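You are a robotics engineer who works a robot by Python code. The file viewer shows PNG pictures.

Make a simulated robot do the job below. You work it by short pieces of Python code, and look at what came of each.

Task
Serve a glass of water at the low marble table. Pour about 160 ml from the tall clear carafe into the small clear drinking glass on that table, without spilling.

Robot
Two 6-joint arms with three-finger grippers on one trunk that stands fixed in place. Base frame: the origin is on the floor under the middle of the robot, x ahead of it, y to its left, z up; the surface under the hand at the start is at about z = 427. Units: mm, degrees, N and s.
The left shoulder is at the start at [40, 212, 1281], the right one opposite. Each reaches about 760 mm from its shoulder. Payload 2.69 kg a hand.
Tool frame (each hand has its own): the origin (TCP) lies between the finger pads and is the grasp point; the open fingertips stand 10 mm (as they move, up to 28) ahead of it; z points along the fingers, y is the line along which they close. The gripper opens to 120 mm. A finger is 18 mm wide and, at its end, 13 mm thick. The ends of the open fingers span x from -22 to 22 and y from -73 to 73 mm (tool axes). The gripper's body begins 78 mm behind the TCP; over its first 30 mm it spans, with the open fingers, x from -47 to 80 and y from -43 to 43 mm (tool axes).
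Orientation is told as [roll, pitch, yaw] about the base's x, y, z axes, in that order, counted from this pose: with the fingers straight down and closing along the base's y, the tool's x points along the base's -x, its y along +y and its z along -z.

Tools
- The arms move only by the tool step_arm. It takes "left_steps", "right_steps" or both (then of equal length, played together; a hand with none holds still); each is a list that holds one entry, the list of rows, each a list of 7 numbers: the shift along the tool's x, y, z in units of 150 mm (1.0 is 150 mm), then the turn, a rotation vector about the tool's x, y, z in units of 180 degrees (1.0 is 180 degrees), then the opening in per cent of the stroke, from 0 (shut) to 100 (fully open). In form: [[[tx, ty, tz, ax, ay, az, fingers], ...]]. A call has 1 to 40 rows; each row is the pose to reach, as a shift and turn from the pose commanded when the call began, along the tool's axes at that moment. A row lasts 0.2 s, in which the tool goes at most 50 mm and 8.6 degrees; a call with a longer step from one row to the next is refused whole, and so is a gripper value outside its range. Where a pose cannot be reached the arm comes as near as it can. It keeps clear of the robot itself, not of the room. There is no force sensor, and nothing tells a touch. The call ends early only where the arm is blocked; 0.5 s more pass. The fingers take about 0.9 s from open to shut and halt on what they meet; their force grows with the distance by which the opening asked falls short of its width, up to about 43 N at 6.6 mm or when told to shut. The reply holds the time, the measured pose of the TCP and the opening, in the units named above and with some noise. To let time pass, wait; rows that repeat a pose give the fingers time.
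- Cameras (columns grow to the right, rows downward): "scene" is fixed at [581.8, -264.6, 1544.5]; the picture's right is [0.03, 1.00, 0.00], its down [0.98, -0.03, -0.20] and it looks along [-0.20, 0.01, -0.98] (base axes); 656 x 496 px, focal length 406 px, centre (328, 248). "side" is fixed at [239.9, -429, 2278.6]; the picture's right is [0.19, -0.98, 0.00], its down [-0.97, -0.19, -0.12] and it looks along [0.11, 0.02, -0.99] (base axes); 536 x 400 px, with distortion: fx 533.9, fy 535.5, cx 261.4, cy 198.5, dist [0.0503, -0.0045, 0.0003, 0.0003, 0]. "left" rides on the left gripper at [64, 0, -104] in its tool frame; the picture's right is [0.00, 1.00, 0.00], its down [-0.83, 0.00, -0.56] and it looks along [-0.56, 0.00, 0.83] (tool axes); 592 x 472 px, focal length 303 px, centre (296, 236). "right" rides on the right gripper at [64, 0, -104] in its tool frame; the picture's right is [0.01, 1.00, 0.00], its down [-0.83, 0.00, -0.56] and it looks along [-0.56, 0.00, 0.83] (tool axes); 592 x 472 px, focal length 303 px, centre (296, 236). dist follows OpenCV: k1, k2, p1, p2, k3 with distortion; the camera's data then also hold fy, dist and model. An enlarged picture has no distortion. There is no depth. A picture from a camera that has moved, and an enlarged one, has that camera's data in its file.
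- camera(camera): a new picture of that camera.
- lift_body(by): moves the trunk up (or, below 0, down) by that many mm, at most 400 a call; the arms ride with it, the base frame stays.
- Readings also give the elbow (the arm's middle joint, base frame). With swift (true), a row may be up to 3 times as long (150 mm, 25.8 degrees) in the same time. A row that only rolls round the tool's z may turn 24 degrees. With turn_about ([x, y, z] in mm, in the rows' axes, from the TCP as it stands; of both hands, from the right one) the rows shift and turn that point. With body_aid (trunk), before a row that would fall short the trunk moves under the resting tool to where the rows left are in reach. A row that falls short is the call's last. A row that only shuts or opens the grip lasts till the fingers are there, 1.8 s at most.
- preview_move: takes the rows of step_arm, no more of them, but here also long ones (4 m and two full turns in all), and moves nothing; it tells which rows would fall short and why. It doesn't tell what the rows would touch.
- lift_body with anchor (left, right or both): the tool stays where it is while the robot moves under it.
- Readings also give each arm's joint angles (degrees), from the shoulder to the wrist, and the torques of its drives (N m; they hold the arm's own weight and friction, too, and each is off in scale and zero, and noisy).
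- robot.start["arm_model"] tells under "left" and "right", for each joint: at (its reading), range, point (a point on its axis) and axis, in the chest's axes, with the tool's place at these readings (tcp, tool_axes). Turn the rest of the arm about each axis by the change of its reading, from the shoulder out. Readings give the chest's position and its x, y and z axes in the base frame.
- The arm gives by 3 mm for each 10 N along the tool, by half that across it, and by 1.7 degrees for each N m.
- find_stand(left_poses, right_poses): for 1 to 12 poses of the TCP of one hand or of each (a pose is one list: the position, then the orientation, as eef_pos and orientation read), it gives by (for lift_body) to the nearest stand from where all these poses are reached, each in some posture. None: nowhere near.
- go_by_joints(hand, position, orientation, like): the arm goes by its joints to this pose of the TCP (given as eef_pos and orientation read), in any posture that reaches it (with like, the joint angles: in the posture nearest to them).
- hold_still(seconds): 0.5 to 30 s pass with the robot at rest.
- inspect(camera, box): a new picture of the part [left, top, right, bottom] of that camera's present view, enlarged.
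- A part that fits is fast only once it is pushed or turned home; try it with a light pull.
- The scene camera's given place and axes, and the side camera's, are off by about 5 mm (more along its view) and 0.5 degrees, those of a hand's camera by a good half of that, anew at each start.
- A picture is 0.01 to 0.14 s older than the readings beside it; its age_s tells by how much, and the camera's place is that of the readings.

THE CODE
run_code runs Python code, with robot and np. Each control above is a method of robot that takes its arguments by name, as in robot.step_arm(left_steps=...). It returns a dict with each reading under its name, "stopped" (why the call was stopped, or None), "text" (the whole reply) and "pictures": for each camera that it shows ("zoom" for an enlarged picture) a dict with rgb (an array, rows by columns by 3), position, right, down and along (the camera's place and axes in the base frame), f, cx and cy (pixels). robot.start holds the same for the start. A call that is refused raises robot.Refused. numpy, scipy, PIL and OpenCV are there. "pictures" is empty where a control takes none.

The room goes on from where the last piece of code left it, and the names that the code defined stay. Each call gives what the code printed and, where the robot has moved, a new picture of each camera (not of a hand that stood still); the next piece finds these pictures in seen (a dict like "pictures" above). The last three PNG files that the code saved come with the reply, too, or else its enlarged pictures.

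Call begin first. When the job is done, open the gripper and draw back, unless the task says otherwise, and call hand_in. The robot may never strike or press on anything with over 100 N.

Request:
begin()

```text
The code runs in /workdir/runs/start0.
time_s: 0.0
left_eef_pos: [355.6, 211.3, 854.5]
left_orientation: [-0.1, 0.0, 0.0]
left_finger_gap: 120.1
left_joint angles: [11.9, 0.0, 0.0, 102.8, 0.0, -114.8, 0.0]
left_joint torques: [6.91, -0.27, 0.52, 5.33, -0.04, -0.14, -0.06]
left_elbow: [126.8, 211.0, 1000.3]
right_eef_pos: [354.4, -409.4, 854.4]
right_orientation: [-0.1, 0.0, 0.1]
right_finger_gap: 120.2
right_joint angles: [12.1, 36.4, 0.0, 87.3, 36.1, -99.9, -1.7]
right_joint torques: [8.53, 7.13, -0.31, 4.32, 0.1, 0.02, 0.06]
right_elbow: [117.9, -385.5, 1054.7]
trunk travel left (down, up): [-408.0, 90.0]
chest position: [0.7, -0.4, 1280.2]
chest axes: [[1.0, 0.0, -0.0002], [0.0, 1.0, 0.0001], [0.0002, -0.0001, 1.0]]
at 0 s; pictures: scene, right, left, side
```

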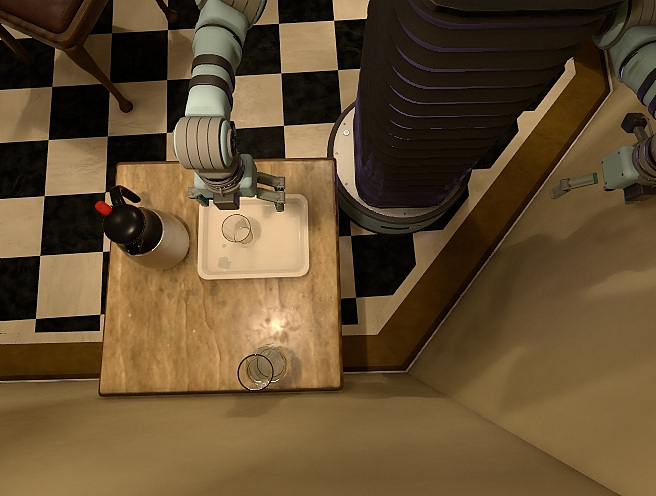

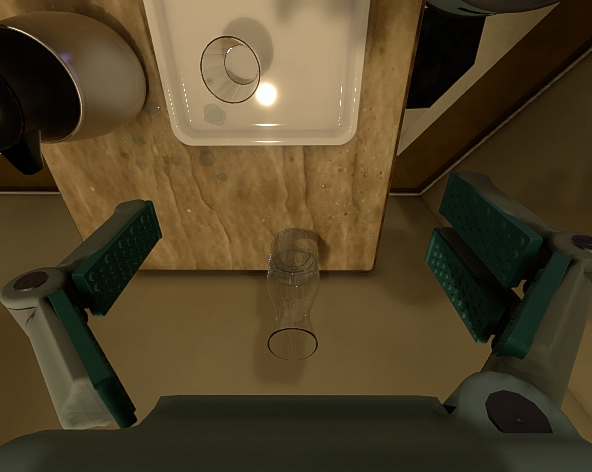

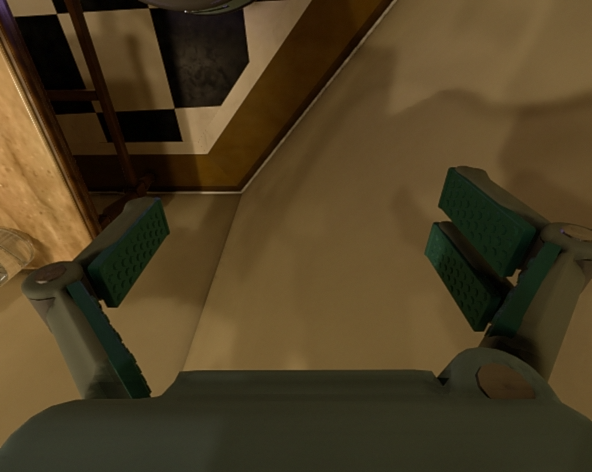

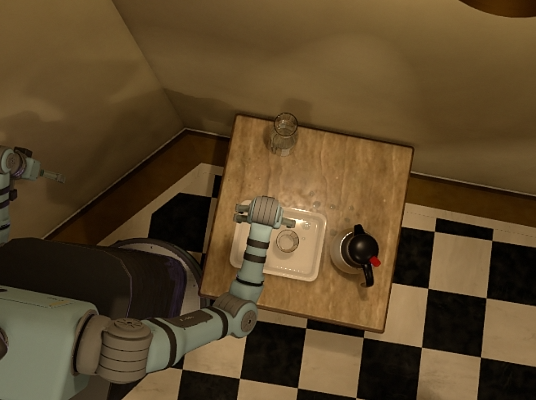

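```python
import json, pprint
s=robot.start
print(s.keys())
pprint.pprint(s['arm_model'])
for k,p in s['pictures'].items():
    print(k,{a:(b if a!='rgb' else b.shape) for a,b in p.items()})
from PIL import Image
def save(p,name): Image.fromarray(p['rgb']).save(name)
r=robot.inspect(camera='scene',box=[200,310,320,410]); save(r['pictures']['zoom'],'a.png'); print({a:(b if a!='rgb' else b.shape) for a,b in r['pictures']['zoom'].items()})
r=robot.inspect(camera='right',box=[220,210,370,380]); save(r['pictures']['zoom'],'b.png')
r=robot.inspect(camera='right',box=[160,0,320,160]); save(r['pictures']['zoom'],'c.png')
```

```text
dict_keys(['stopped', 'text', 'time_s', 'left_eef_pos', 'left_orientation', 'left_finger_gap', 'left_joint angles', 'left_joint torques', 'left_elbow', 'right_eef_pos', 'right_orientation', 'right_finger_gap', 'right_joint angles', 'right_joint torques', 'right_elbow', 'trunk travel left (down, up)', 'chest position', 'chest axes', 'pictures', 'arm_model'])
{'left': {'at': [11.94, 0.0, 0.0, 102.85, 0.0, -114.79, 0.0],
          'axis': [[0.0, -1.0, 0.0001],
                   [0.9783, 0.0, 0.2071],
                   [0.0, 0.0, 0.0],
                   [0.0, -1.0, 0.0001],
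                   [-0.9078, 0.0, -0.4195],
                   [0.0, -1.0, 0.0001],
                   [-0.0001, 0.0001, 1.0]],
          'point': [[39.8, 147.5, 0.1],
                    [39.8, 212.2, 0.1],
                    [58.0, 212.2, -86.0],
                    [127.6, 212.2, -281.0],
                    [208.6, 212.2, -274.1],
                    [356.1, 212.2, -205.9],
                    [356.1, 212.2, -260.9]],
          'range': [[-66.0, 170.0],
                    [-23.0, 147.0],
                    [0.0, 0.0],
                    [2.0, 144.0],
                    [-164.0, 164.0],
                    [-115.0, 115.0],
                    [-172.0, 172.0]],
          'slides': [False, False, False, False, False, False, False],
          'tcp': [356.1, 212.2, -426.3],
          'tool_axes': [[-1.0, 0.0, -0.0001],
                        [0.0, 1.0, -0.0001],
                        [0.0001, -0.0001, -1.0]]},
 'right': {'at': [12.1, 36.44, 0.0, 87.3, 36.09, -99.95, -1.67],
           'axis': [[0.0, -1.0, 0.0001],
                    [-0.9778, 0.0, -0.2097],
                    [0.0, 0.0, 0.0],
                    [-0.1246, -0.8044, 0.5808],
                    [0.9846, -0.028, 0.1724],
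                    [-0.0285, -0.9996, 0.0008],
                    [-0.0004, -0.0008, -1.0]],
           'point': [[39.8, -147.2, 0.1],
                     [39.8, -211.9, 0.1],
                     [54.6, -264.2, -69.0],
                     [116.4, -386.0, -224.6],
                     [195.0, -404.6, -233.5],
                     [355.0, -409.2, -205.5],
                     [354.9, -409.2, -260.5]],
           'range': [[-66.0, 170.0],
                     [-23.0, 147.0],
                     [0.0, 0.0],
                     [2.0, 144.0],
                     [-164.0, 164.0],
                     [-115.0, 115.0],
                     [-172.0, 172.0]],
           'slides': [False, False, False, False, False, False, False],
           'tcp': [354.9, -409.3, -425.9],
           'tool_axes': [[-1.0, -0.0006, 0.0004],
                         [-0.0006, 1.0, -0.0008],
                         [-0.0004, -0.0008, -1.0]]}}
scene {'position': array([ 581.8, -264.6, 1544.5]), 'right': array([0.0281, 0.9996, 0.    ]), 'down': array([ 0.9802, -0.0276, -0.196 ]), 'along': array([-0.1959,  0.0055, -0.9806]), 'f': 405.9, 'cx': 328.0, 'cy': 248.0, 'age_s': 0.076, 'rgb': (496, 656, 3)}
right {'position': array([ 290.9, -409.5,  959.4]), 'right': array([-6.4e-03,  1.0e+00, -4.0e-04]), 'down': array([0.8313, 0.0056, 0.5558]), 'along': array([ 0.5557,  0.0031, -0.8313]), 'f': 302.8, 'cx': 296.0, 'cy': 236.0, 'age_s': 0.028, 'rgb': (472, 592, 3)}
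left {'position': array([292.5, 213.8, 958.3]), 'right': array([4.1e-03, 1.0e+00, 5.0e-04]), 'down': array([ 0.8317, -0.0037,  0.5552]), 'along': array([ 0.5552, -0.0018, -0.8317]), 'f': 302.8, 'cx': 296.0, 'cy': 236.0, 'age_s': 0.025, 'rgb': (472, 592, 3)}
side {'position': array([ 239.9, -429. , 2278.6]), 'right': array([ 0.1933, -0.9811,  0.    ]), 'down': array([-0.9744, -0.192 , -0.1169]), 'along': array([ 0.1147,  0.0226, -0.9931]), 'f': 533.9, 'cx': 261.4, 'cy': 198.5, 'fy': 535.5, 'dist': array([ 0.0503, -0.0045,  0.0003,  0.0003,  0.    ]), 'model': 'radial', 'age_s': 0.108, 'rgb': (400, 536, 3)}
{'position': array([ 581.8, -264.6, 1544.5]), 'right': array([0.0281, 0.9996, 0.    ]), 'down': array([ 0.9802, -0.0276, -0.196 ]), 'along': array([-0.1959,  0.0055, -0.9806]), 'f': 2013.2, 'cx': 665.3, 'cy': -307.5, 'age_s': 0.076, 'rgb': (496, 656, 3)}
at 0 s; pictures: a.png, b.png, c.png
```

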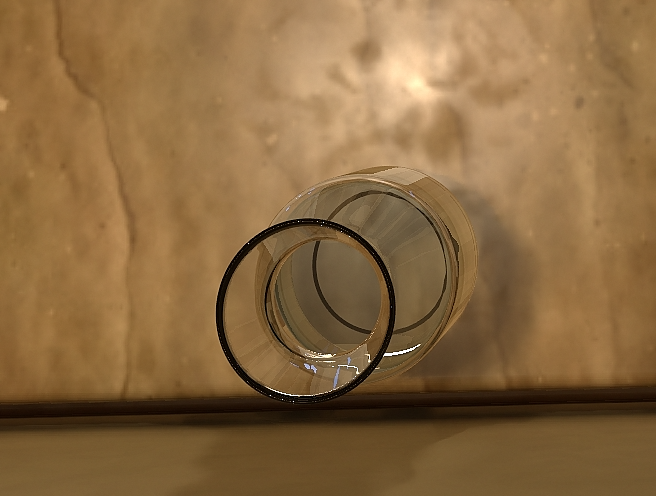

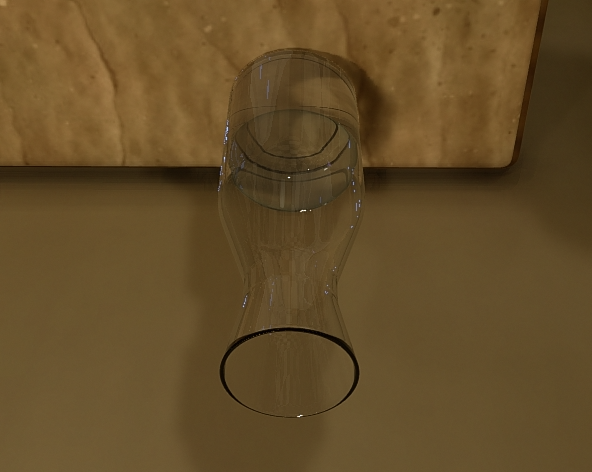

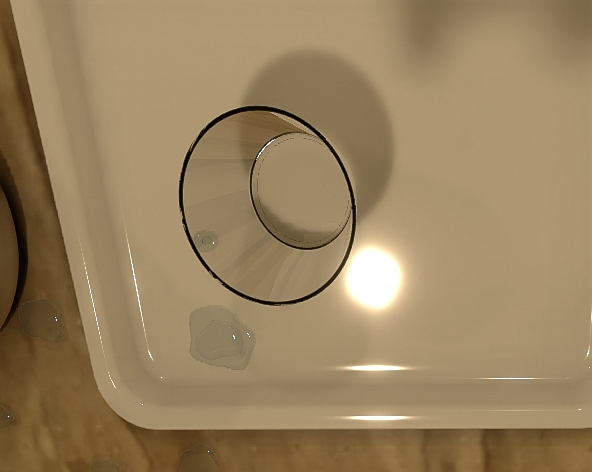

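```python
import cv2
from scipy.spatial.transform import Rotation as Rot
from scipy.optimize import least_squares
def ray(p,u,v):
    fx=p['f']; fy=p.get('fy',fx)
    x=(u-p['cx'])/fx; y=(v-p['cy'])/fy
    if 'dist' in p:
        K=np.array([[fx,0,p['cx']],[0,fy,p['cy']],[0,0,1.]])
        x,y=cv2.undistortPoints(np.array([[[u,v]]],float),K,np.array(p['dist'],float))[0,0]
    d=x*np.array(p['right'])+y*np.array(p['down'])+np.array(p['along'])
    return np.array(p['position'],float),d/np.linalg.norm(d)
def onz(p,u,v,z):
    o,d=ray(p,u,v); return o+d*(z-o[2])/d[2]
def proj(p,P):
    P=np.atleast_2d(P)-np.array(p['position'])
    x=P@p['right'];y=P@p['down'];z=P@p['along']
    x=x/z;y=y/z
    if 'dist' in p:
        k1,k2,p1,p2,k3=p['dist']; r2=x*x+y*y; c=1+k1*r2+k2*r2**2+k3*r2**3
        x,y=x*c+2*p1*x*y+p2*(r2+2*x*x), y*c+p1*(r2+2*y*y)+2*p2*x*y
    return np.c_[x*p['f']+p['cx'],y*p.get('fy',p['f'])+p['cy']]
def tri(obs):
    A=np.zeros((3,3));b=np.zeros(3)
    for p,u,v in obs:
        o,d=ray(p,u,v);M=np.eye(3)-np.outer(d,d);A+=M;b+=M@o
    X=np.linalg.solve(A,b)
    return X,[np.round(proj(p,X)[0]-[u,v],1) for p,u,v in obs]
S=s['pictures']
Z={}
Z['sc_car']=robot.inspect(camera='scene',box=[200,310,320,410])['pictures']['zoom']
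Z['r_car']=robot.inspect(camera='right',box=[220,210,370,380])['pictures']['zoom']
Z['r_gl']=robot.inspect(camera='right',box=[160,0,320,160])['pictures']['zoom']
Z['sc_gl']=robot.inspect(camera='scene',box=[190,190,290,280])['pictures']['zoom']
Z['sd_gl']=robot.inspect(camera='side',box=[245,205,335,275])['pictures']['zoom']
Z['sd_car']=robot.inspect(camera='side',box=[240,100,330,170])['pictures']['zoom']
save(Z['sc_gl'],'a.png');save(Z['sd_gl'],'b.png');save(Z['sd_car'],'c.png')
print('car rim',tri([(Z['sc_car'],306,311),(Z['r_car'],290,372)]))
for nm,uv in dict(tl=(117,160),tr=(335,158),br=(343,391),bl=(99,395)).items(): print(nm,onz(S['scene'],*uv,427))
print(onz(S['right'],374,271,427))
print(tri([(S['right'],374,271),(S['scene'],343,391),(S['side'],237,114)]))
```

```text
car rim (array([ 664.61237156, -413.33963241,  682.17920828]), [array([ 3.7, -0.6]), array([-2.9,  0.7])])
tl [  77.89014511 -869.91205734  427.        ]
tr [  89.6079981  -230.18753554  427.        ]
br [ 741.992353   -229.76867604  427.        ]
bl [ 734.01244616 -868.68064184  427.        ]
[ 742.0896004  -228.13083027  427.        ]
(array([ 736.33766315, -234.78237353,  432.73167591]), [array([-2. , -0.3]), array([-1.9, -1.9]), array([-2.3, -1.9])])
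at 0 s; pictures: a.png, b.png, c.png
```

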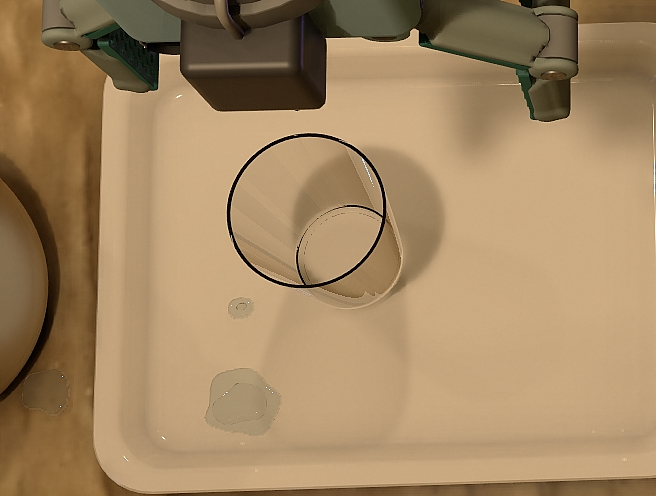

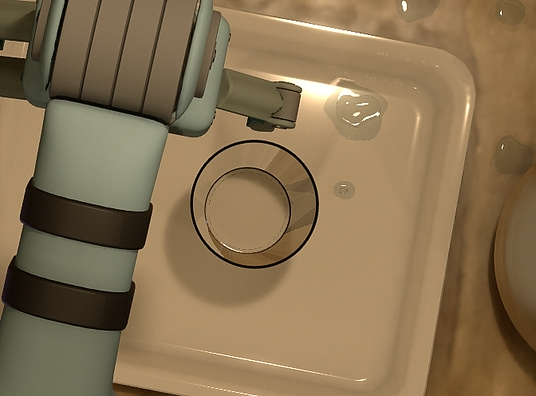

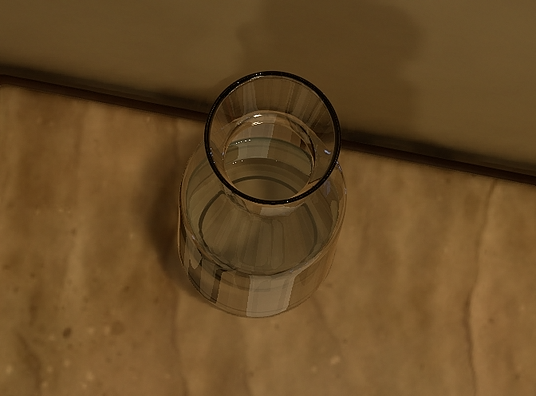

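```python
th=np.linspace(0,2*np.pi,361)
def circ(c,r): return np.c_[c[0]+r*np.cos(th),c[1]+r*np.sin(th),np.full_like(th,c[2])]
def bbox(p,c,r):
    q=proj(p,circ(c,r)); return np.array([q[:,0].min(),q[:,0].max(),q[:,1].min(),q[:,1].max()])
def fitc(obs,x0):
    f=lambda x: np.concatenate([bbox(p,x[:3],x[3])-np.array(b) for p,b in obs])
    r=least_squares(f,x0); return r.x.round(1),r.fun.round(1)
print(fitc([(Z['sc_car'],[217,396,218,404]),(Z['r_car'],[220,360,327,417]),(Z['sd_car'],[205,341,71,205])],[660,-410,680,38]))
print(fitc([(Z['sc_gl'],[227,387,133,288]),(Z['r_gl'],[180,356,105,305]),(Z['sd_gl'],[191,319,140,268])],[300,-500,530,38]))
print(fitc([(Z['sc_gl'],[296,402,205,308]),(Z['r_gl'],[250,355,131,249]),(Z['sd_gl'],[204,291,167,254])],[300,-500,430,28]))
for nm,uv in dict(thermos_top=(126,222),spout=(103,208)).items(): print(nm)
print(tri([(S['scene'],124,221),(S['side'],363,247)]))
print(tri([(S['scene'],103,208),(S['side'],376,262)]))
print(onz(S['scene'],160,238,427))
r=robot.inspect(camera='scene',box=[80,160,220,280]);save(r['pictures']['zoom'],'a.png')
r=robot.inspect(camera='side',box=[300,200,420,300]);save(r['pictures']['zoom'],'b.png')
```

```text
(array([ 663.7, -415.8,  682.5,   36.7]), array([ -2.8,  -3.1,  -1.6,  -1.9,  -8.4,  -7. ,  -1.7,  -2.1, -11.1,
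       -10.8,  -5.6,  -6.4]))
(array([ 326.3, -491.7,  543. ,   36.1]), array([ -0.6,  -3.6,   7.1,   4.5,  -9.5,  -7.2, -10.1,  -8.2, -11.6,
       -13.3, -11.2, -12.6]))
(array([ 326. , -492.3,  447.2,   26.1]), array([ -1.8,  -4. ,   5.8,   3.9,  -7.8,  -7.6, -11. ,  -8.4, -10.8,
       -11.4, -10.9, -11.3]))
thermos_top
spout
(array([ 337.51169625, -714.40050558,  673.78266679]), [array([-2.1,  1.6]), array([-1.5,  1. ])])
(array([ 303.4807626 , -762.44274611,  671.21545621]), [array([-0.9,  0.7]), array([-0.7,  0.4])])
[ 316.46980572 -731.34525414  427.        ]
at 0 s; pictures: a.png, b.png
```

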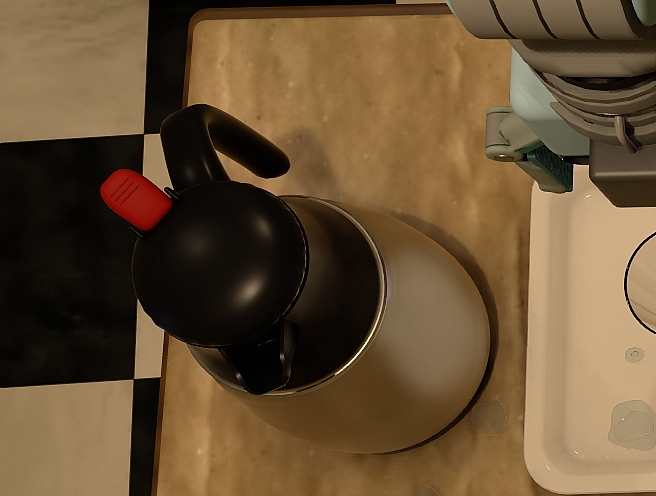

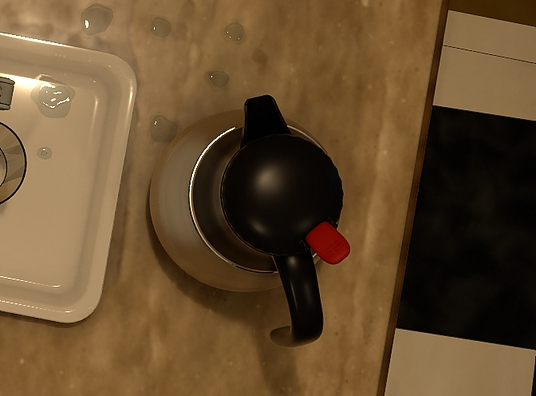

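```python
for uv in [(408,372),(510,232),(612,90),(0,381),(98,377)]: print(uv,onz(S['scene'],*uv,0).round())
for uv in [(241,191),(395,3),(90,192)]: print(uv,onz(S['left'],*uv,0).round())
for uv in [(186,129),(45,237),(535,197)]: print(uv,onz(S['side'],*uv,0).round())
AM=s['arm_model']
def fk(hand,q,chest=np.array([0.7,-0.4,1280.2]),allp=False):
    m=AM[hand]; R=np.eye(3); t=np.zeros(3); pts=[]
    for i in range(7):
        a=np.array(m['axis'][i]); p=np.array(m['point'][i])
        pts.append(R@p+t+chest)
        if np.linalg.norm(a)<0.5: continue
        Ri=Rot.from_rotvec(a/np.linalg.norm(a)*np.radians(q[i]-m['at'][i])).as_matrix()
        t=t+R@(p-Ri@p); R=R@Ri
    P=R@np.array(m['tcp'])+t+chest; T=R@np.array(m['tool_axes']).T
    return (P,T,np.array(pts)) if allp else (P,T)
R0=np.diag([-1.,1,-1])
def o2R(o): return Rot.from_euler('xyz',o,degrees=True).as_matrix()@R0
def R2o(R): return Rot.from_matrix(R@R0.T).as_euler('xyz',degrees=True)
idx=[0,1,3,4,5,6]
def ik(hand,P,R,cz,q0):
    m=AM[hand]; rg=np.array(m['range'])[idx]; ch=np.array([0.7,-0.4,cz])
    def f(x):
        q=np.zeros(7);q[idx]=x; p,T=fk(hand,q,ch)
        return np.r_[p-P,200*Rot.from_matrix(T@R.T).as_rotvec()]
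    x0=np.clip(np.array(q0,float)[idx],rg[:,0]+.1,rg[:,1]-.1)
    r=least_squares(f,x0,bounds=(rg[:,0],rg[:,1]),max_nfev=60)
    q=np.zeros(7);q[idx]=r.x; return q,np.linalg.norm(r.fun)
def iks(hand,P,R,cz,n=25):
    rg=np.array(AM[hand]['range']); rng=np.random.default_rng(0); out=[]
    for k in range(n):
        q,e=ik(hand,np.array(P,float),R,cz,rng.uniform(rg[:,0],rg[:,1]))
        if e<0.5 and not any(np.abs(q-o).max()<2 for o in out): out.append(q)
    return out
def Rdir(yaw,down,camup=False):
    y=np.radians(yaw);d=np.radians(down)
    z=np.array([np.cos(y)*np.cos(d),np.sin(y)*np.cos(d),-np.sin(d)])
    x=np.array([-np.cos(y)*np.sin(d),-np.sin(y)*np.sin(d),-np.cos(d)])
    if camup:x=-x
    return np.c_[x,np.cross(z,x),z]
np.set_printoptions(suppress=True,precision=1,linewidth=160)
for down in [0,10,20]:
  for cu in [False,True]:
    print(down,cu,iks('right',[664,-415,540],Rdir(-18,down,cu),880,12))
```

```text
(408, 372) [744.  23.   0.]
(510, 232) [229. 457.   0.]
(612, 90) [-371.  958.    0.]
(0, 381) [  733. -1464.     0.]
(98, 377) [  729. -1108.    -0.]
(241, 191) [744.  22.   0.]
(395, 3) [229. 464.   0.]
(90, 192) [ 746. -502.    0.]
(186, 129) [738.   4.   0.]
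(45, 237) [166. 489.   0.]
(535, 197) [  734. -1515.     0.]
0 False []
0 True []
10 False [array([53.2, 14.8,  0. ,  2. , 11.1, 23.5, -0.5]), array([  43.4,   15. ,    0. ,   23. , -154.2,  -12.5,  166.8]), array([ 43.3,  15. ,   0. ,  23.2,  26.1,  12.4, -13.5])]
10 True [array([ 43.3,  15. ,   0. ,  23.3,  26.3,  12.4, 166.3]), array([  43.3,   15. ,    0. ,   23.1, -154. ,  -12.5,  -13.4])]
20 False [array([ 40.2,  16.2,   0. ,  38.5, -13.3, -11.3,  27.2])]
20 True [array([  40.2,   16.2,    0. ,   38.5,  -13.3,  -11.3, -152.9])]
at 0 s; pictures: none, as the robot has not moved
```

```python
import time
st={'r':s}
def upd(r):
    st['r']=r
    if r.get('stopped'): print('STOPPED',r['stopped'])
    return r
def pose(hand):
    r=st['r']; return np.array(r[hand+'_eef_pos'],float),o2R(r[hand+'_orientation'])
def rows_from(P0,R0_,poses,grips):
    out=[]
    for (P,R),g in zip(poses,grips):
        out.append([*map(float,(R0_.T@(P-P0))/150),*map(float,Rot.from_matrix(R0_.T@R).as_rotvec()/np.pi),float(g)])
    return out
G={'left':100,'right':100}
def interp(P0,Ra,P,R,v=30,w=6,smooth=True):
    rv=Rot.from_matrix(Ra.T@R).as_rotvec(); k=1.5 if smooth else 1
    n=max(1,int(np.ceil(k*max(np.linalg.norm(P-P0)/v,np.degrees(np.linalg.norm(rv))/w))))
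    out=[]
    for i in range(1,n+1):
        t=i/n
        if smooth:t=3*t*t-2*t**3
        out.append((P0+(P-P0)*t,Ra@Rot.from_rotvec(rv*t).as_matrix()))
    return out
def show(hand):
    r=st['r']; print(hand,'t',r['time_s'],r[hand+'_eef_pos'],r[hand+'_orientation'],'gap',r[hand+'_finger_gap'],'q',r[hand+'_joint angles'],'elb',r[hand+'_elbow'],'chest',r['chest position'][2])
def move(hand,P,R=None,v=40,w=8,preview=False,quiet=False):
    P0,Ra=pose(hand); P=np.array(P,float); R=Ra if R is None else R
    ps=interp(P0,Ra,P,R,v,w)
    assert len(ps)<=40,len(ps)
    rows=rows_from(P0,Ra,ps,[G[hand]]*len(ps))
    if preview:
        r=robot.preview_move(**{hand+'_steps':[rows]}); print(r['text']); return r
    r=upd(robot.step_arm(**{hand+'_steps':[rows]}))
    if not quiet: show(hand)
    return r
def zoom_at(cam,P,half):
    p=robot.camera(camera=cam)['pictures'][cam]
    u,v=proj(p,np.array(P,float))[0]; H,W=p['rgb'].shape[:2]
    hw=half*W/H
    u=np.clip(u,hw,W-hw);v=np.clip(v,half,H-half)
    return robot.inspect(camera=cam,box=[int(u-hw),int(v-half),int(u+hw),int(v+half)])['pictures']['zoom']
r=move('right',[350,-490,770],Rdir(0,80))
print(r['text'], r['pictures'].keys())
Z['r_gl2']=zoom_at('right',[326,-492,500],60); save(Z['r_gl2'],'a.png')
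```

```text
right t 1.5 [353.2, -488.4, 772.0] [0.1, -9.6, 0.1] gap 120.2 q [9.6, 39.7, 0.0, 60.7, 43.8, -67.9, -19.9] elb [105.1, -399.8, 1064.4] chest 1280.2
time_s: 1.5
left_eef_pos: [355.8, 211.1, 854.4]
left_orientation: [-0.1, 0.0, 0.0]
left_finger_gap: 120.1
left_joint angles: [12.0, 0.0, 0.0, 102.8, 0.0, -114.8, 0.0]
left_joint torques: [6.84, -0.66, 0.49, 5.02, -0.07, -0.16, -0.09]
left_elbow: [126.8, 211.0, 1000.3]
right_eef_pos: [353.2, -488.4, 772.0]
right_orientation: [0.1, -9.6, 0.1]
right_finger_gap: 120.2
right_joint angles: [9.6, 39.7, 0.0, 60.7, 43.8, -67.9, -19.9]
right_joint torques: [7.24, 8.61, -0.27, 4.04, 0.16, 0.31, 0.09]
right_elbow: [105.1, -399.8, 1064.4]
right joints allow a turn about the tool's z of: [190.0, -150.0]
trunk travel left (down, up): [-408.0, 90.0]
chest position: [0.8, -0.6, 1280.2]
chest axes: [[1.0, 0.0, -0.0003], [0.0, 1.0, 0.0002], [0.0003, -0.0002, 1.0]] dict_keys([])
at 2 s; pictures: scene, right, side, a.png
```

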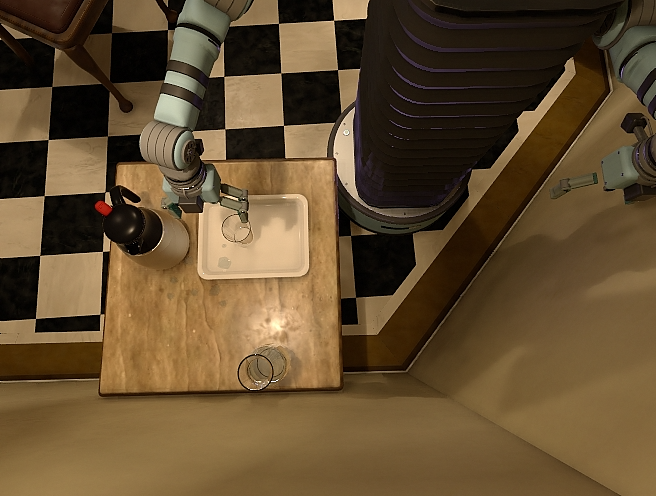

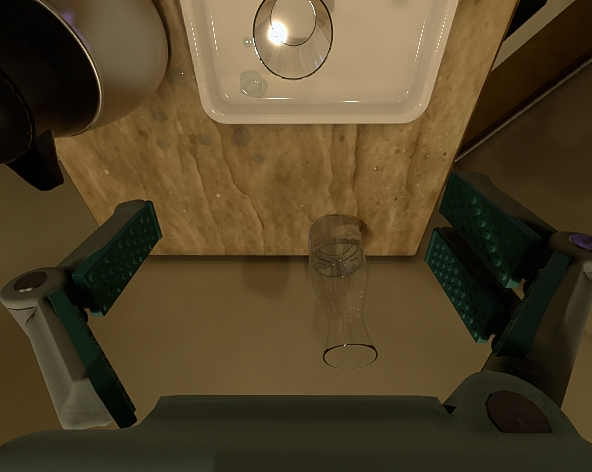

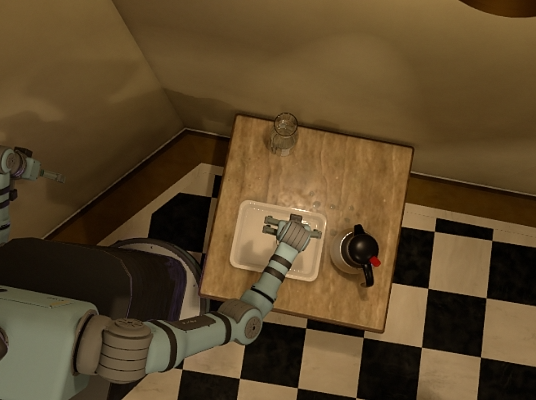

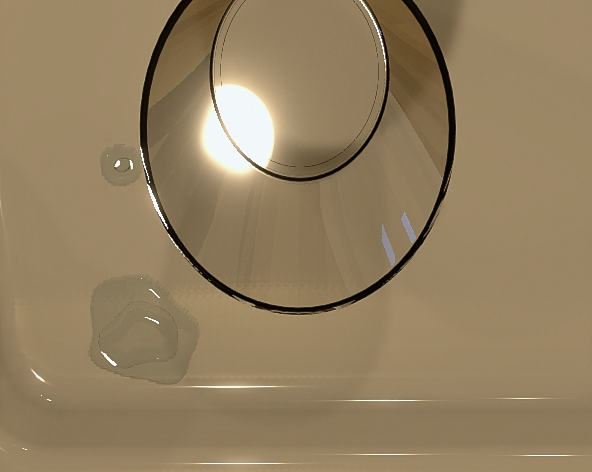

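```python
upd(robot.hold_still(seconds=0.5));show('right')
r=move('right',[230,-490,700],Rdir(0,90))
upd(robot.hold_still(seconds=0.5));show('right')
Z['r_gl3']=zoom_at('right',[326,-492,495],60); save(Z['r_gl3'],'a.png')
```

```text
right t 2.0 [353.1, -488.2, 772.0] [-0.1, -9.7, 0.1] gap 120.2 q [9.4, 39.6, 0.0, 61.1, 43.5, -67.8, -19.6] elb [105.9, -399.1, 1062.5] chest 1280.2
right t 3.6 [227.7, -492.0, 696.7] [0.5, -0.6, -0.2] gap 120.2 q [-4.3, 38.9, 0.0, 56.7, 46.5, -60.3, -23.5] elb [50.0, -396.1, 1052.8] chest 1280.2
right t 4.1 [228.2, -492.2, 697.1] [0.5, -0.5, -0.2] gap 120.2 q [-4.2, 39.0, 0.0, 56.7, 46.4, -60.5, -23.4] elb [49.6, -398.4, 1052.9] chest 1280.2
at 4 s; pictures: scene, right, side, a.png
```

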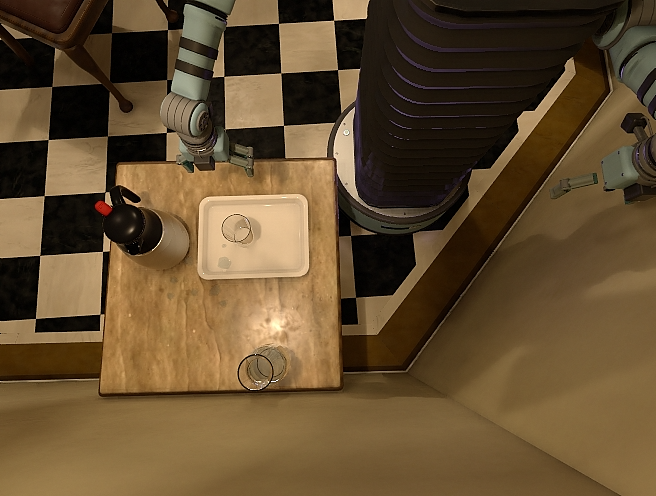

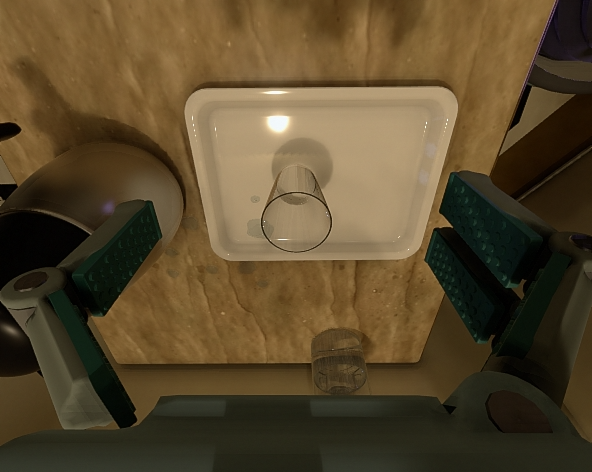

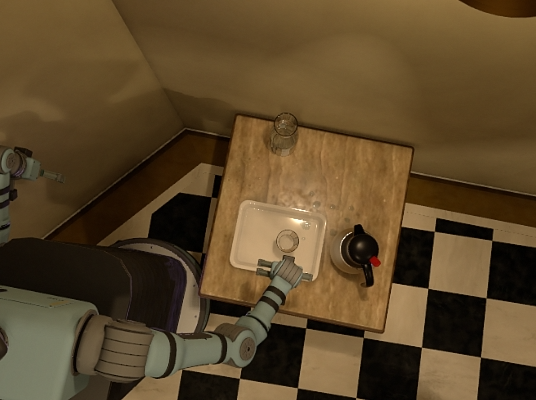

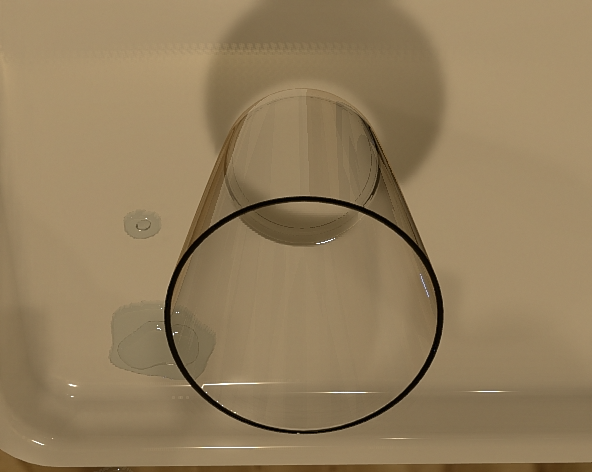

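```python
def darkpts(p,thr=45):
    g=p['rgb'].astype(float).mean(2); v,u=np.nonzero(g<thr); return np.c_[u,v].astype(float)
def fitring(ps,x0,band=6,thr=50):
    x=np.array(x0,float)
    for it,b in enumerate([band,band*0.6,2.0]):
        data=[]
        for p in ps:
            pts=darkpts(p,thr); 
            o=np.array(p['position']); D=((pts[:,0:1]+.5-p['cx'])/p['f'])*p['right']+((pts[:,1:2]+.5-p['cy'])/p['f'])*p['down']+p['along']
            X=o+D*((x[2]-o[2])/D[:,2:3]); e=np.hypot(X[:,0]-x[0],X[:,1]-x[1])-x[3]
            data.append((o,D[np.abs(e)<b]))
        def f(x):
            out=[]
            for o,D in data:
                X=o+D*((x[2]-o[2])/D[:,2:3]); out.append((np.hypot(X[:,0]-x[0],X[:,1]-x[1])-x[3])/np.sqrt(max(1,len(D)))*30)
            return np.concatenate(out)
        r=least_squares(f,x); x=r.x
    return x,[len(d[1]) for d in data],np.sqrt(np.sum(r.fun**2)/900/len(ps))
x,res=fitc([(Z['r_gl'],[180,356,105,305]),(Z['r_gl3'],[164,443,196,434])],[326,-492,540,36]);print(x,res)
print(fitring([Z['r_gl'],Z['r_gl2'],Z['r_gl3']],x,band=4))
move('right',[400,-420,950],Rdir(-10,60),preview=True)
```

```text
[ 330.5 -490.6  534.3   36.9] [-1.5 -0.1  0.4  0.3  0.6  0.4  0.2 -0.6]
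(array([ 329.9, -490.9,  534.8,   36. ]), [2005, 4782, 4108], np.float64(0.7783294825349444))
every row is in reach
at 4 s; pictures: scene, side
```

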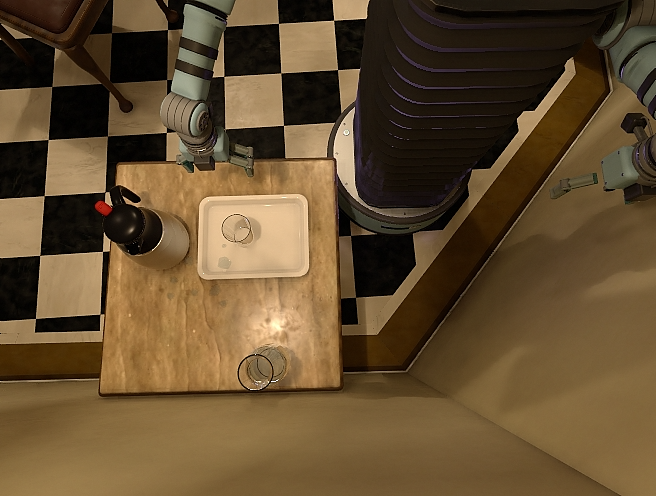

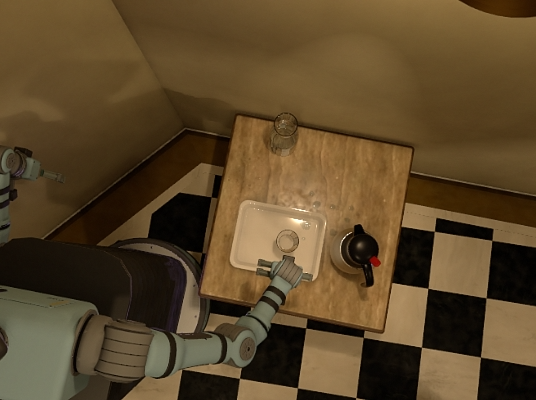

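```python
move('right',[400,-420,950],Rdir(-10,60))
move('right',[470,-355,1090],Rdir(-18,45),preview=True)
move('left',[370,120,850],Rdir(-30,70),preview=True)
for cam in [(330,10,520),(300,20,540),(380,30,540)]:
    for dn in [45,35]:
        yaw=np.degrees(np.arctan2(-491-cam[1],330-cam[0]))
        R=Rdir(yaw,dn); P=np.array(cam)-R@np.array([64,0,-104.])
        print(cam,dn,P,iks('left',P,R,880,10))
```

```text
right t 6.9 [401.8, -416.9, 950.1] [-0.4, -29.7, -9.5] gap 120.2 q [-2.3, 55.3, 0.0, 113.0, 42.0, -74.8, 29.3] elb [60.2, -453.3, 1111.8] chest 1280.2
every row is in reach
left hand would fall short: row 6, 7 (row 6: the arm would meet the robot's body; short by 12.0 mm and 5.0 degrees; no clear posture reaches the last pose from here; it does with the tool turned by [-12.0, 7.0, -5.0] degrees about the base axes; with body_aid the robot looks for a place from which the rows are in reach)
(330, 10, 520) 45 [ 330.  -108.8  491.7] []
(330, 10, 520) 35 [ 330.  -111.9  512.8] []
(300, 20, 540) 45 [307.  -98.6 511.7] []
(300, 20, 540) 35 [ 307.1 -101.7  532.8] []
(380, 30, 540) 45 [368.7 -88.3 511.7] []
(380, 30, 540) 35 [368.4 -91.3 532.8] [array([  17.2,  -21.5,    0. ,   86.2, -144.8,  101.1,   99.1]), array([  17.2,  -21.5,    0. ,   86.2,   35.2, -101.1,  -80.9])]
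at 7 s; pictures: scene, right, side
```

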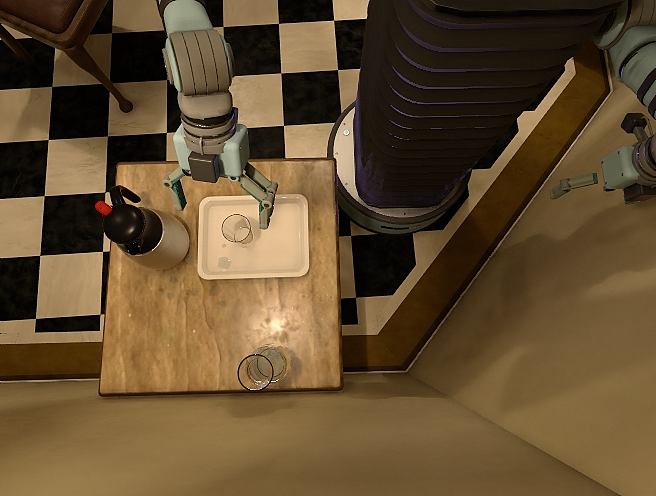

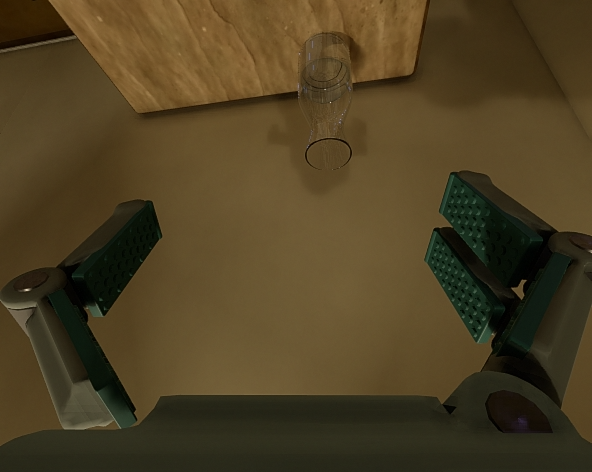

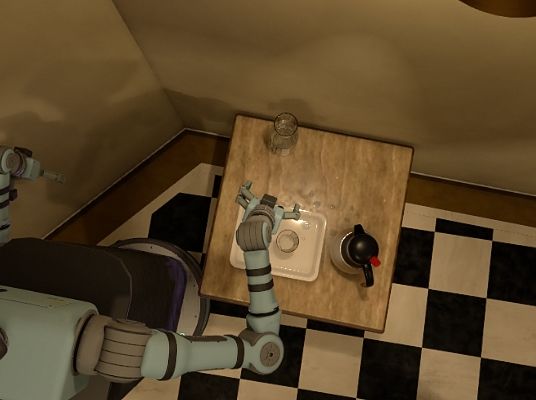

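```python
Z['r_car2']=zoom_at('right',[664,-415,560],85)
move('right',[470,-355,1090],Rdir(-18,45))
def walld(P): return (P[...,0]-744)*-0.648+(P[...,1]-22)*-0.762
for cam in [(340,140,540),(340,110,540),(340,80,540),(400,80,540),(380,110,560)]:
    for dn in [45,35]:
        yaw=np.degrees(np.arctan2(-491-cam[1],330-cam[0]))
        R=Rdir(yaw,dn); P=np.array(cam)-R@np.array([64,0,-104.])
        q,e=ik('left',P,R,880,[12,-10,0,90,30,-100,-80])
        print(cam,dn,P,q,round(e,1),walld(fk('left',q,np.array([0,0,880]),True)[2][3:]))
        move('left',P+[0,0,400],R,preview=True)
```

```text
right t 8.7 [468.0, -356.7, 1089.7] [0.1, -45.0, -18.4] gap 120.2 q [24.9, 32.6, 0.0, 125.3, 18.8, -105.4, 28.8] elb [167.0, -371.9, 1067.7] chest 1280.2
(340, 140, 540) 45 [338.1  21.2 511.7] [   8.5   -7.8    0.   105.3   39.7 -108.6  -74.8] 0.0 [296.1 244.3 143.4 173.5]
every row is in reach
(340, 140, 540) 35 [338.1  18.1 532.8] [   8.1   -2.9    0.   104.2   54.4 -103.9  -72.3] 0.0 [278.1 225.7 126.8 161.6]
every row is in reach
(340, 110, 540) 45 [338.   -8.8 511.7] [   8.3  -14.3    0.   104.1   32.7 -108.5  -77.2] 0.0 [322.2 271.2 166.3 196.3]
left hand would fall short: row 14, 15, 16, 17, 18, 19 (row 14: the arm would meet the robot's body; short by 7.0 mm and 3.0 degrees; no clear posture reaches the last pose from here; it does with the tool turned by [-15.0, 0.0, 0.0] degrees about the base axes; with body_aid the robot looks for a place from which the rows are in reach)
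(340, 110, 540) 35 [338.  -11.9 532.8] [   8.1   -9.4    0.   103.5   47.7 -104.6  -73.9] 0.0 [303.8 252.3 149.6 184.4]
every row is in reach
(340, 80, 540) 45 [337.9 -38.8 511.7] [   8.1  -20.6    0.   102.1   25.9 -107.4  -79.6] 0.0 [346.9 297.3 189.1 219.2]
left hand would fall short: row 10, 11, 12, 13, 14, 15, 16, 17, 18, 19 (row 10: the arm would meet the robot's body; short by 11.0 mm and 4.0 degrees; no clear posture reaches the last pose from here; it does with the tool turned by [-30.0, 1.0, 0.0] degrees about the base axes; with body_aid the robot looks for a place from which the rows are in reach)
(340, 80, 540) 35 [337.9 -41.9 532.8] [   7.9  -15.7    0.   102.1   41.  -104.6  -76.1] 0.0 [328.8 278.5 172.4 207.3]
left hand would fall short: row 14, 15, 16, 17, 18, 19, 20 (row 14: the arm would meet the robot's body; short by 8.0 mm and 3.0 degrees; no clear posture reaches the last pose from here; it does with the tool turned by [-15.0, 0.0, 0.0] degrees about the base axes; with body_aid the robot looks for a place from which the rows are in reach)
(400, 80, 540) 45 [385.5 -37.9 511.7] [  21.1  -16.1    0.    84.7   31.2 -105.1  -82.2] 0.0 [290.9 246.  147.9 180.4]
left hand would fall short: row 13, 14, 15, 16, 17, 18, 19, 20 (row 13: the arm would meet the robot's body; short by 19.0 mm and 8.0 degrees; no clear posture reaches the last pose from here; it does with the tool turned by [1.0, 11.0, -11.0] degrees about the base axes; with body_aid the robot looks for a place from which the rows are in reach)
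(400, 80, 540) 35 [385.2 -41.  532.8] [  21.1  -12.3    0.    83.9   45.  -103.2  -80.6] 0.0 [275.2 228.7 129.9 167.5]
left hand would fall short: row 17, 18, 19, 20, 21 (row 17: the arm would meet the robot's body; short by 6.0 mm and 2.0 degrees; no clear posture reaches the last pose from here; it does with the tool turned by [1.0, 9.0, -12.0] degrees about the base axes; with body_aid the robot looks for a place from which the rows are in reach)
(380, 110, 560) 45 [370.2  -8.4 531.7] [  17.6  -12.7    0.    96.3   35.5 -110.8  -76.7] 0.0 [287.4 238.2 138.9 170.5]
left hand would fall short: row 16, 17, 18, 19, 20 (row 16: the arm would meet the robot's body; short by 10.0 mm and 4.0 degrees; no clear posture reaches the last pose from here; it does with the tool turned by [-11.0, -7.0, 7.0] degrees about the base axes; with body_aid the robot looks for a place from which the rows are in reach)
(380, 110, 560) 35 [369.9 -11.5 552.8] [  17.5   -8.4    0.    95.4   49.9 -107.2  -73.8] 0.0 [270.4 220.1 121.3 157.9]
every row is in reach
at 9 s; pictures: scene, right, side, 030_zoom.png
```

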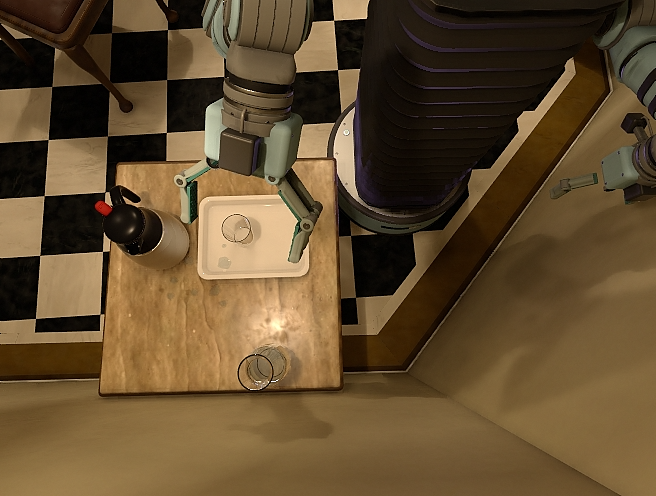

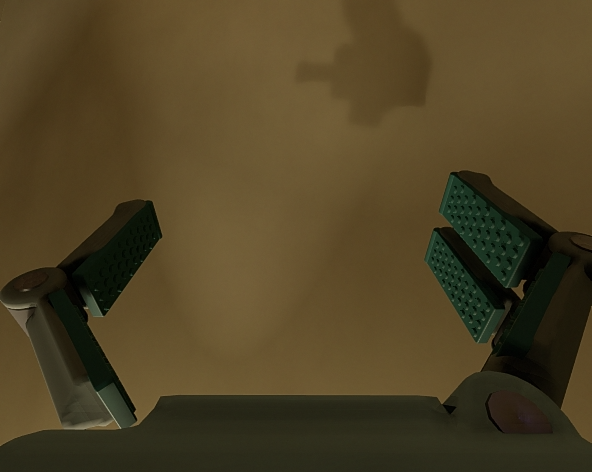

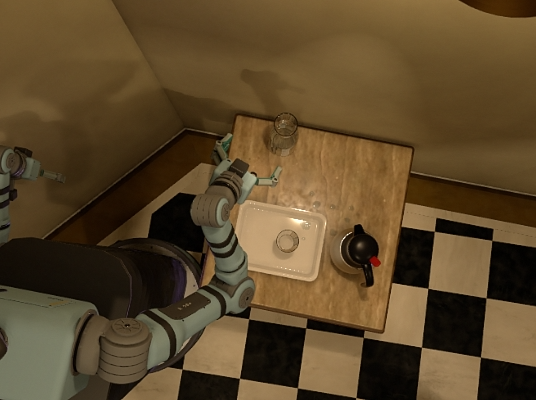

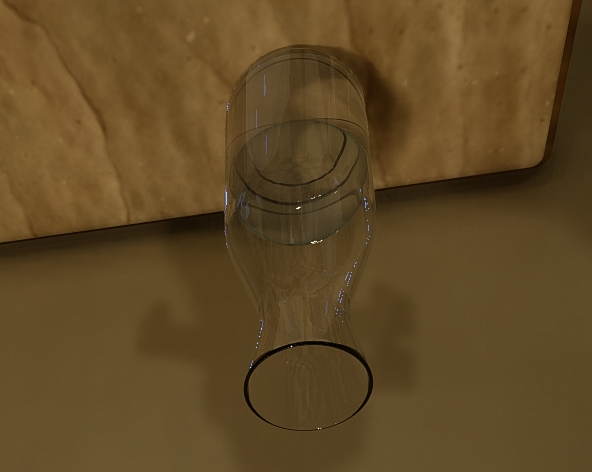

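```python
cam=np.array([340,130,545.]);R=Rdir(-91,38);P=cam-R@np.array([64,0,-104.])
move('left',P+[0,0,400],R,preview=True)
move('left',P+[0,0,400],R,v=30,w=6)
upd(robot.lift_body(by=-250));show('left');show('right')
```

```text
every row is in reach
left t 14.1 [339.8, 9.9, 930.2] [0.1, -51.9, -91.0] gap 120.1 q [8.8, -6.4, 0.0, 104.6, 48.0, -106.3, -72.7] elb [112.3, 180.3, 992.4] chest 1280.2
left t 17.2 [339.1, 8.6, 718.8] [0.0, -51.9, -90.9] gap 120.1 q [8.8, -6.5, 0.0, 104.6, 47.9, -106.2, -72.7] elb [112.3, 175.5, 786.5] chest 1069.4
right t 17.2 [469.2, -357.2, 879.8] [0.0, -45.1, -18.3] gap 120.2 q [24.9, 32.6, 0.0, 125.3, 18.7, -105.3, 28.8] elb [167.4, -367.2, 856.0] chest 1069.4
at 17 s; pictures: scene, right, left, side
```

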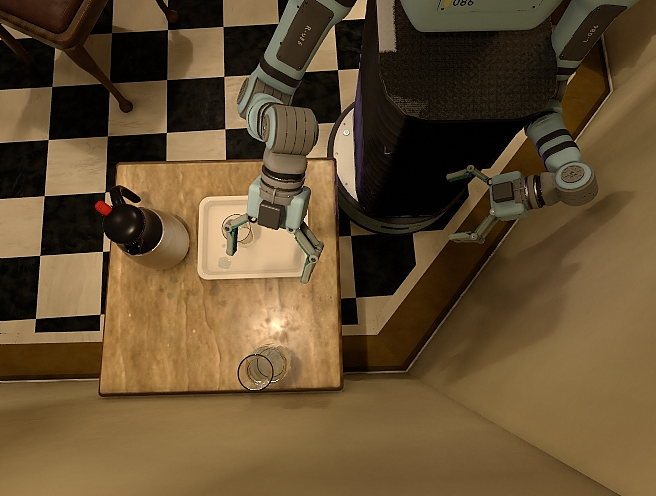

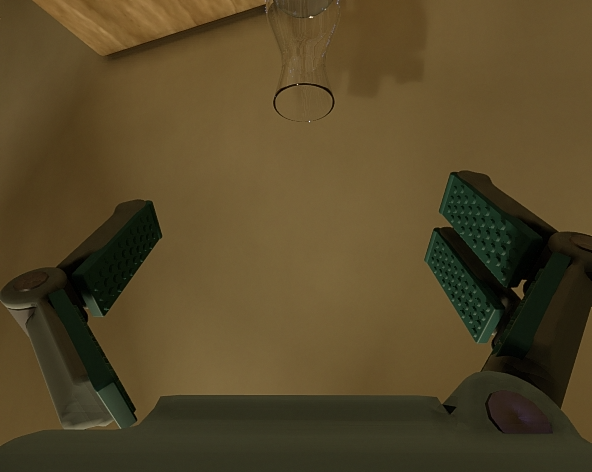

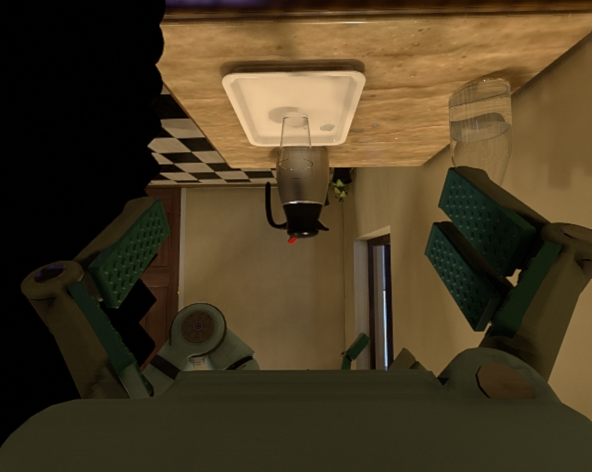

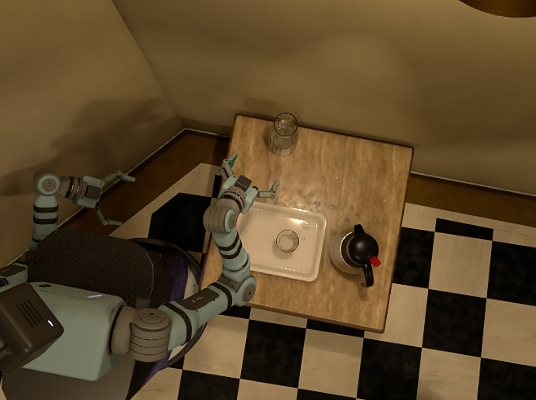

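```python
print(st['r']['text'])
r=upd(robot.hold_still(seconds=0.5));print(r['text'])
Z['l_gl1']=zoom_at('left',[330,-491,490],40); Z['l_car1']=zoom_at('left',[664,-415,555],80)
def saveflip(p,n): Image.fromarray(p['rgb'][::-1,::-1]).save(n)
save(Z['l_gl1'],'a.png');save(Z['l_car1'],'b.png')
```

```text
time_s: 17.2
left_eef_pos: [339.1, 8.6, 718.8]
left_orientation: [0.0, -51.9, -90.9]
left_finger_gap: 120.1
left_joint angles: [8.8, -6.5, 0.0, 104.6, 47.9, -106.2, -72.7]
left_joint torques: [6.0, -2.1, 0.49, 5.13, 1.05, 0.2, -0.15]
left_elbow: [112.3, 175.5, 786.5]
left hand out of reach, approached as far as the arm can: row 1 (row 1: the arm would meet the robot's body; short by 37.0 mm and 0.0 degrees)
right_eef_pos: [469.2, -357.2, 879.8]
right_orientation: [0.0, -45.1, -18.3]
right_finger_gap: 120.2
right_joint angles: [24.9, 32.6, 0.0, 125.3, 18.7, -105.3, 28.8]
right_joint torques: [9.3, 4.35, -0.26, 3.34, -0.51, 1.01, 0.12]
right_elbow: [167.4, -367.2, 856.0]
trunk travel left (down, up): [-195.0, 302.0]
chest position: [0.4, -0.8, 1069.4]
chest axes: [[1.0, 0.0, 0.0], [0.0, 1.0, 0.0001], [0.0, -0.0001, 1.0]]
time_s: 17.8
left_eef_pos: [339.1, 8.6, 718.4]
left_orientation: [0.0, -51.9, -90.9]
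left_finger_gap: 120.1
left_joint angles: [8.7, -6.5, 0.0, 104.6, 47.9, -106.2, -72.8]
left_joint torques: [6.16, -2.31, 0.37, 5.36, 1.03, 0.13, -0.12]
left_elbow: [112.3, 175.5, 786.5]
right_eef_pos: [469.3, -357.2, 879.4]
right_orientation: [0.0, -45.1, -18.3]
right_finger_gap: 120.2
right_joint angles: [24.8, 32.6, 0.0, 125.3, 18.7, -105.2, 28.8]
right_joint torques: [9.57, 4.61, -0.22, 3.49, -0.42, 0.98, 0.12]
right_elbow: [167.4, -367.2, 856.0]
trunk travel left (down, up): [-195.0, 302.0]
chest position: [0.6, -0.8, 1069.5]
chest axes: [[1.0, 0.0, -0.0001], [0.0, 1.0, 0.0001], [0.0001, -0.0001, 1.0]]
at 18 s; pictures: scene, side, a.png, b.png
```

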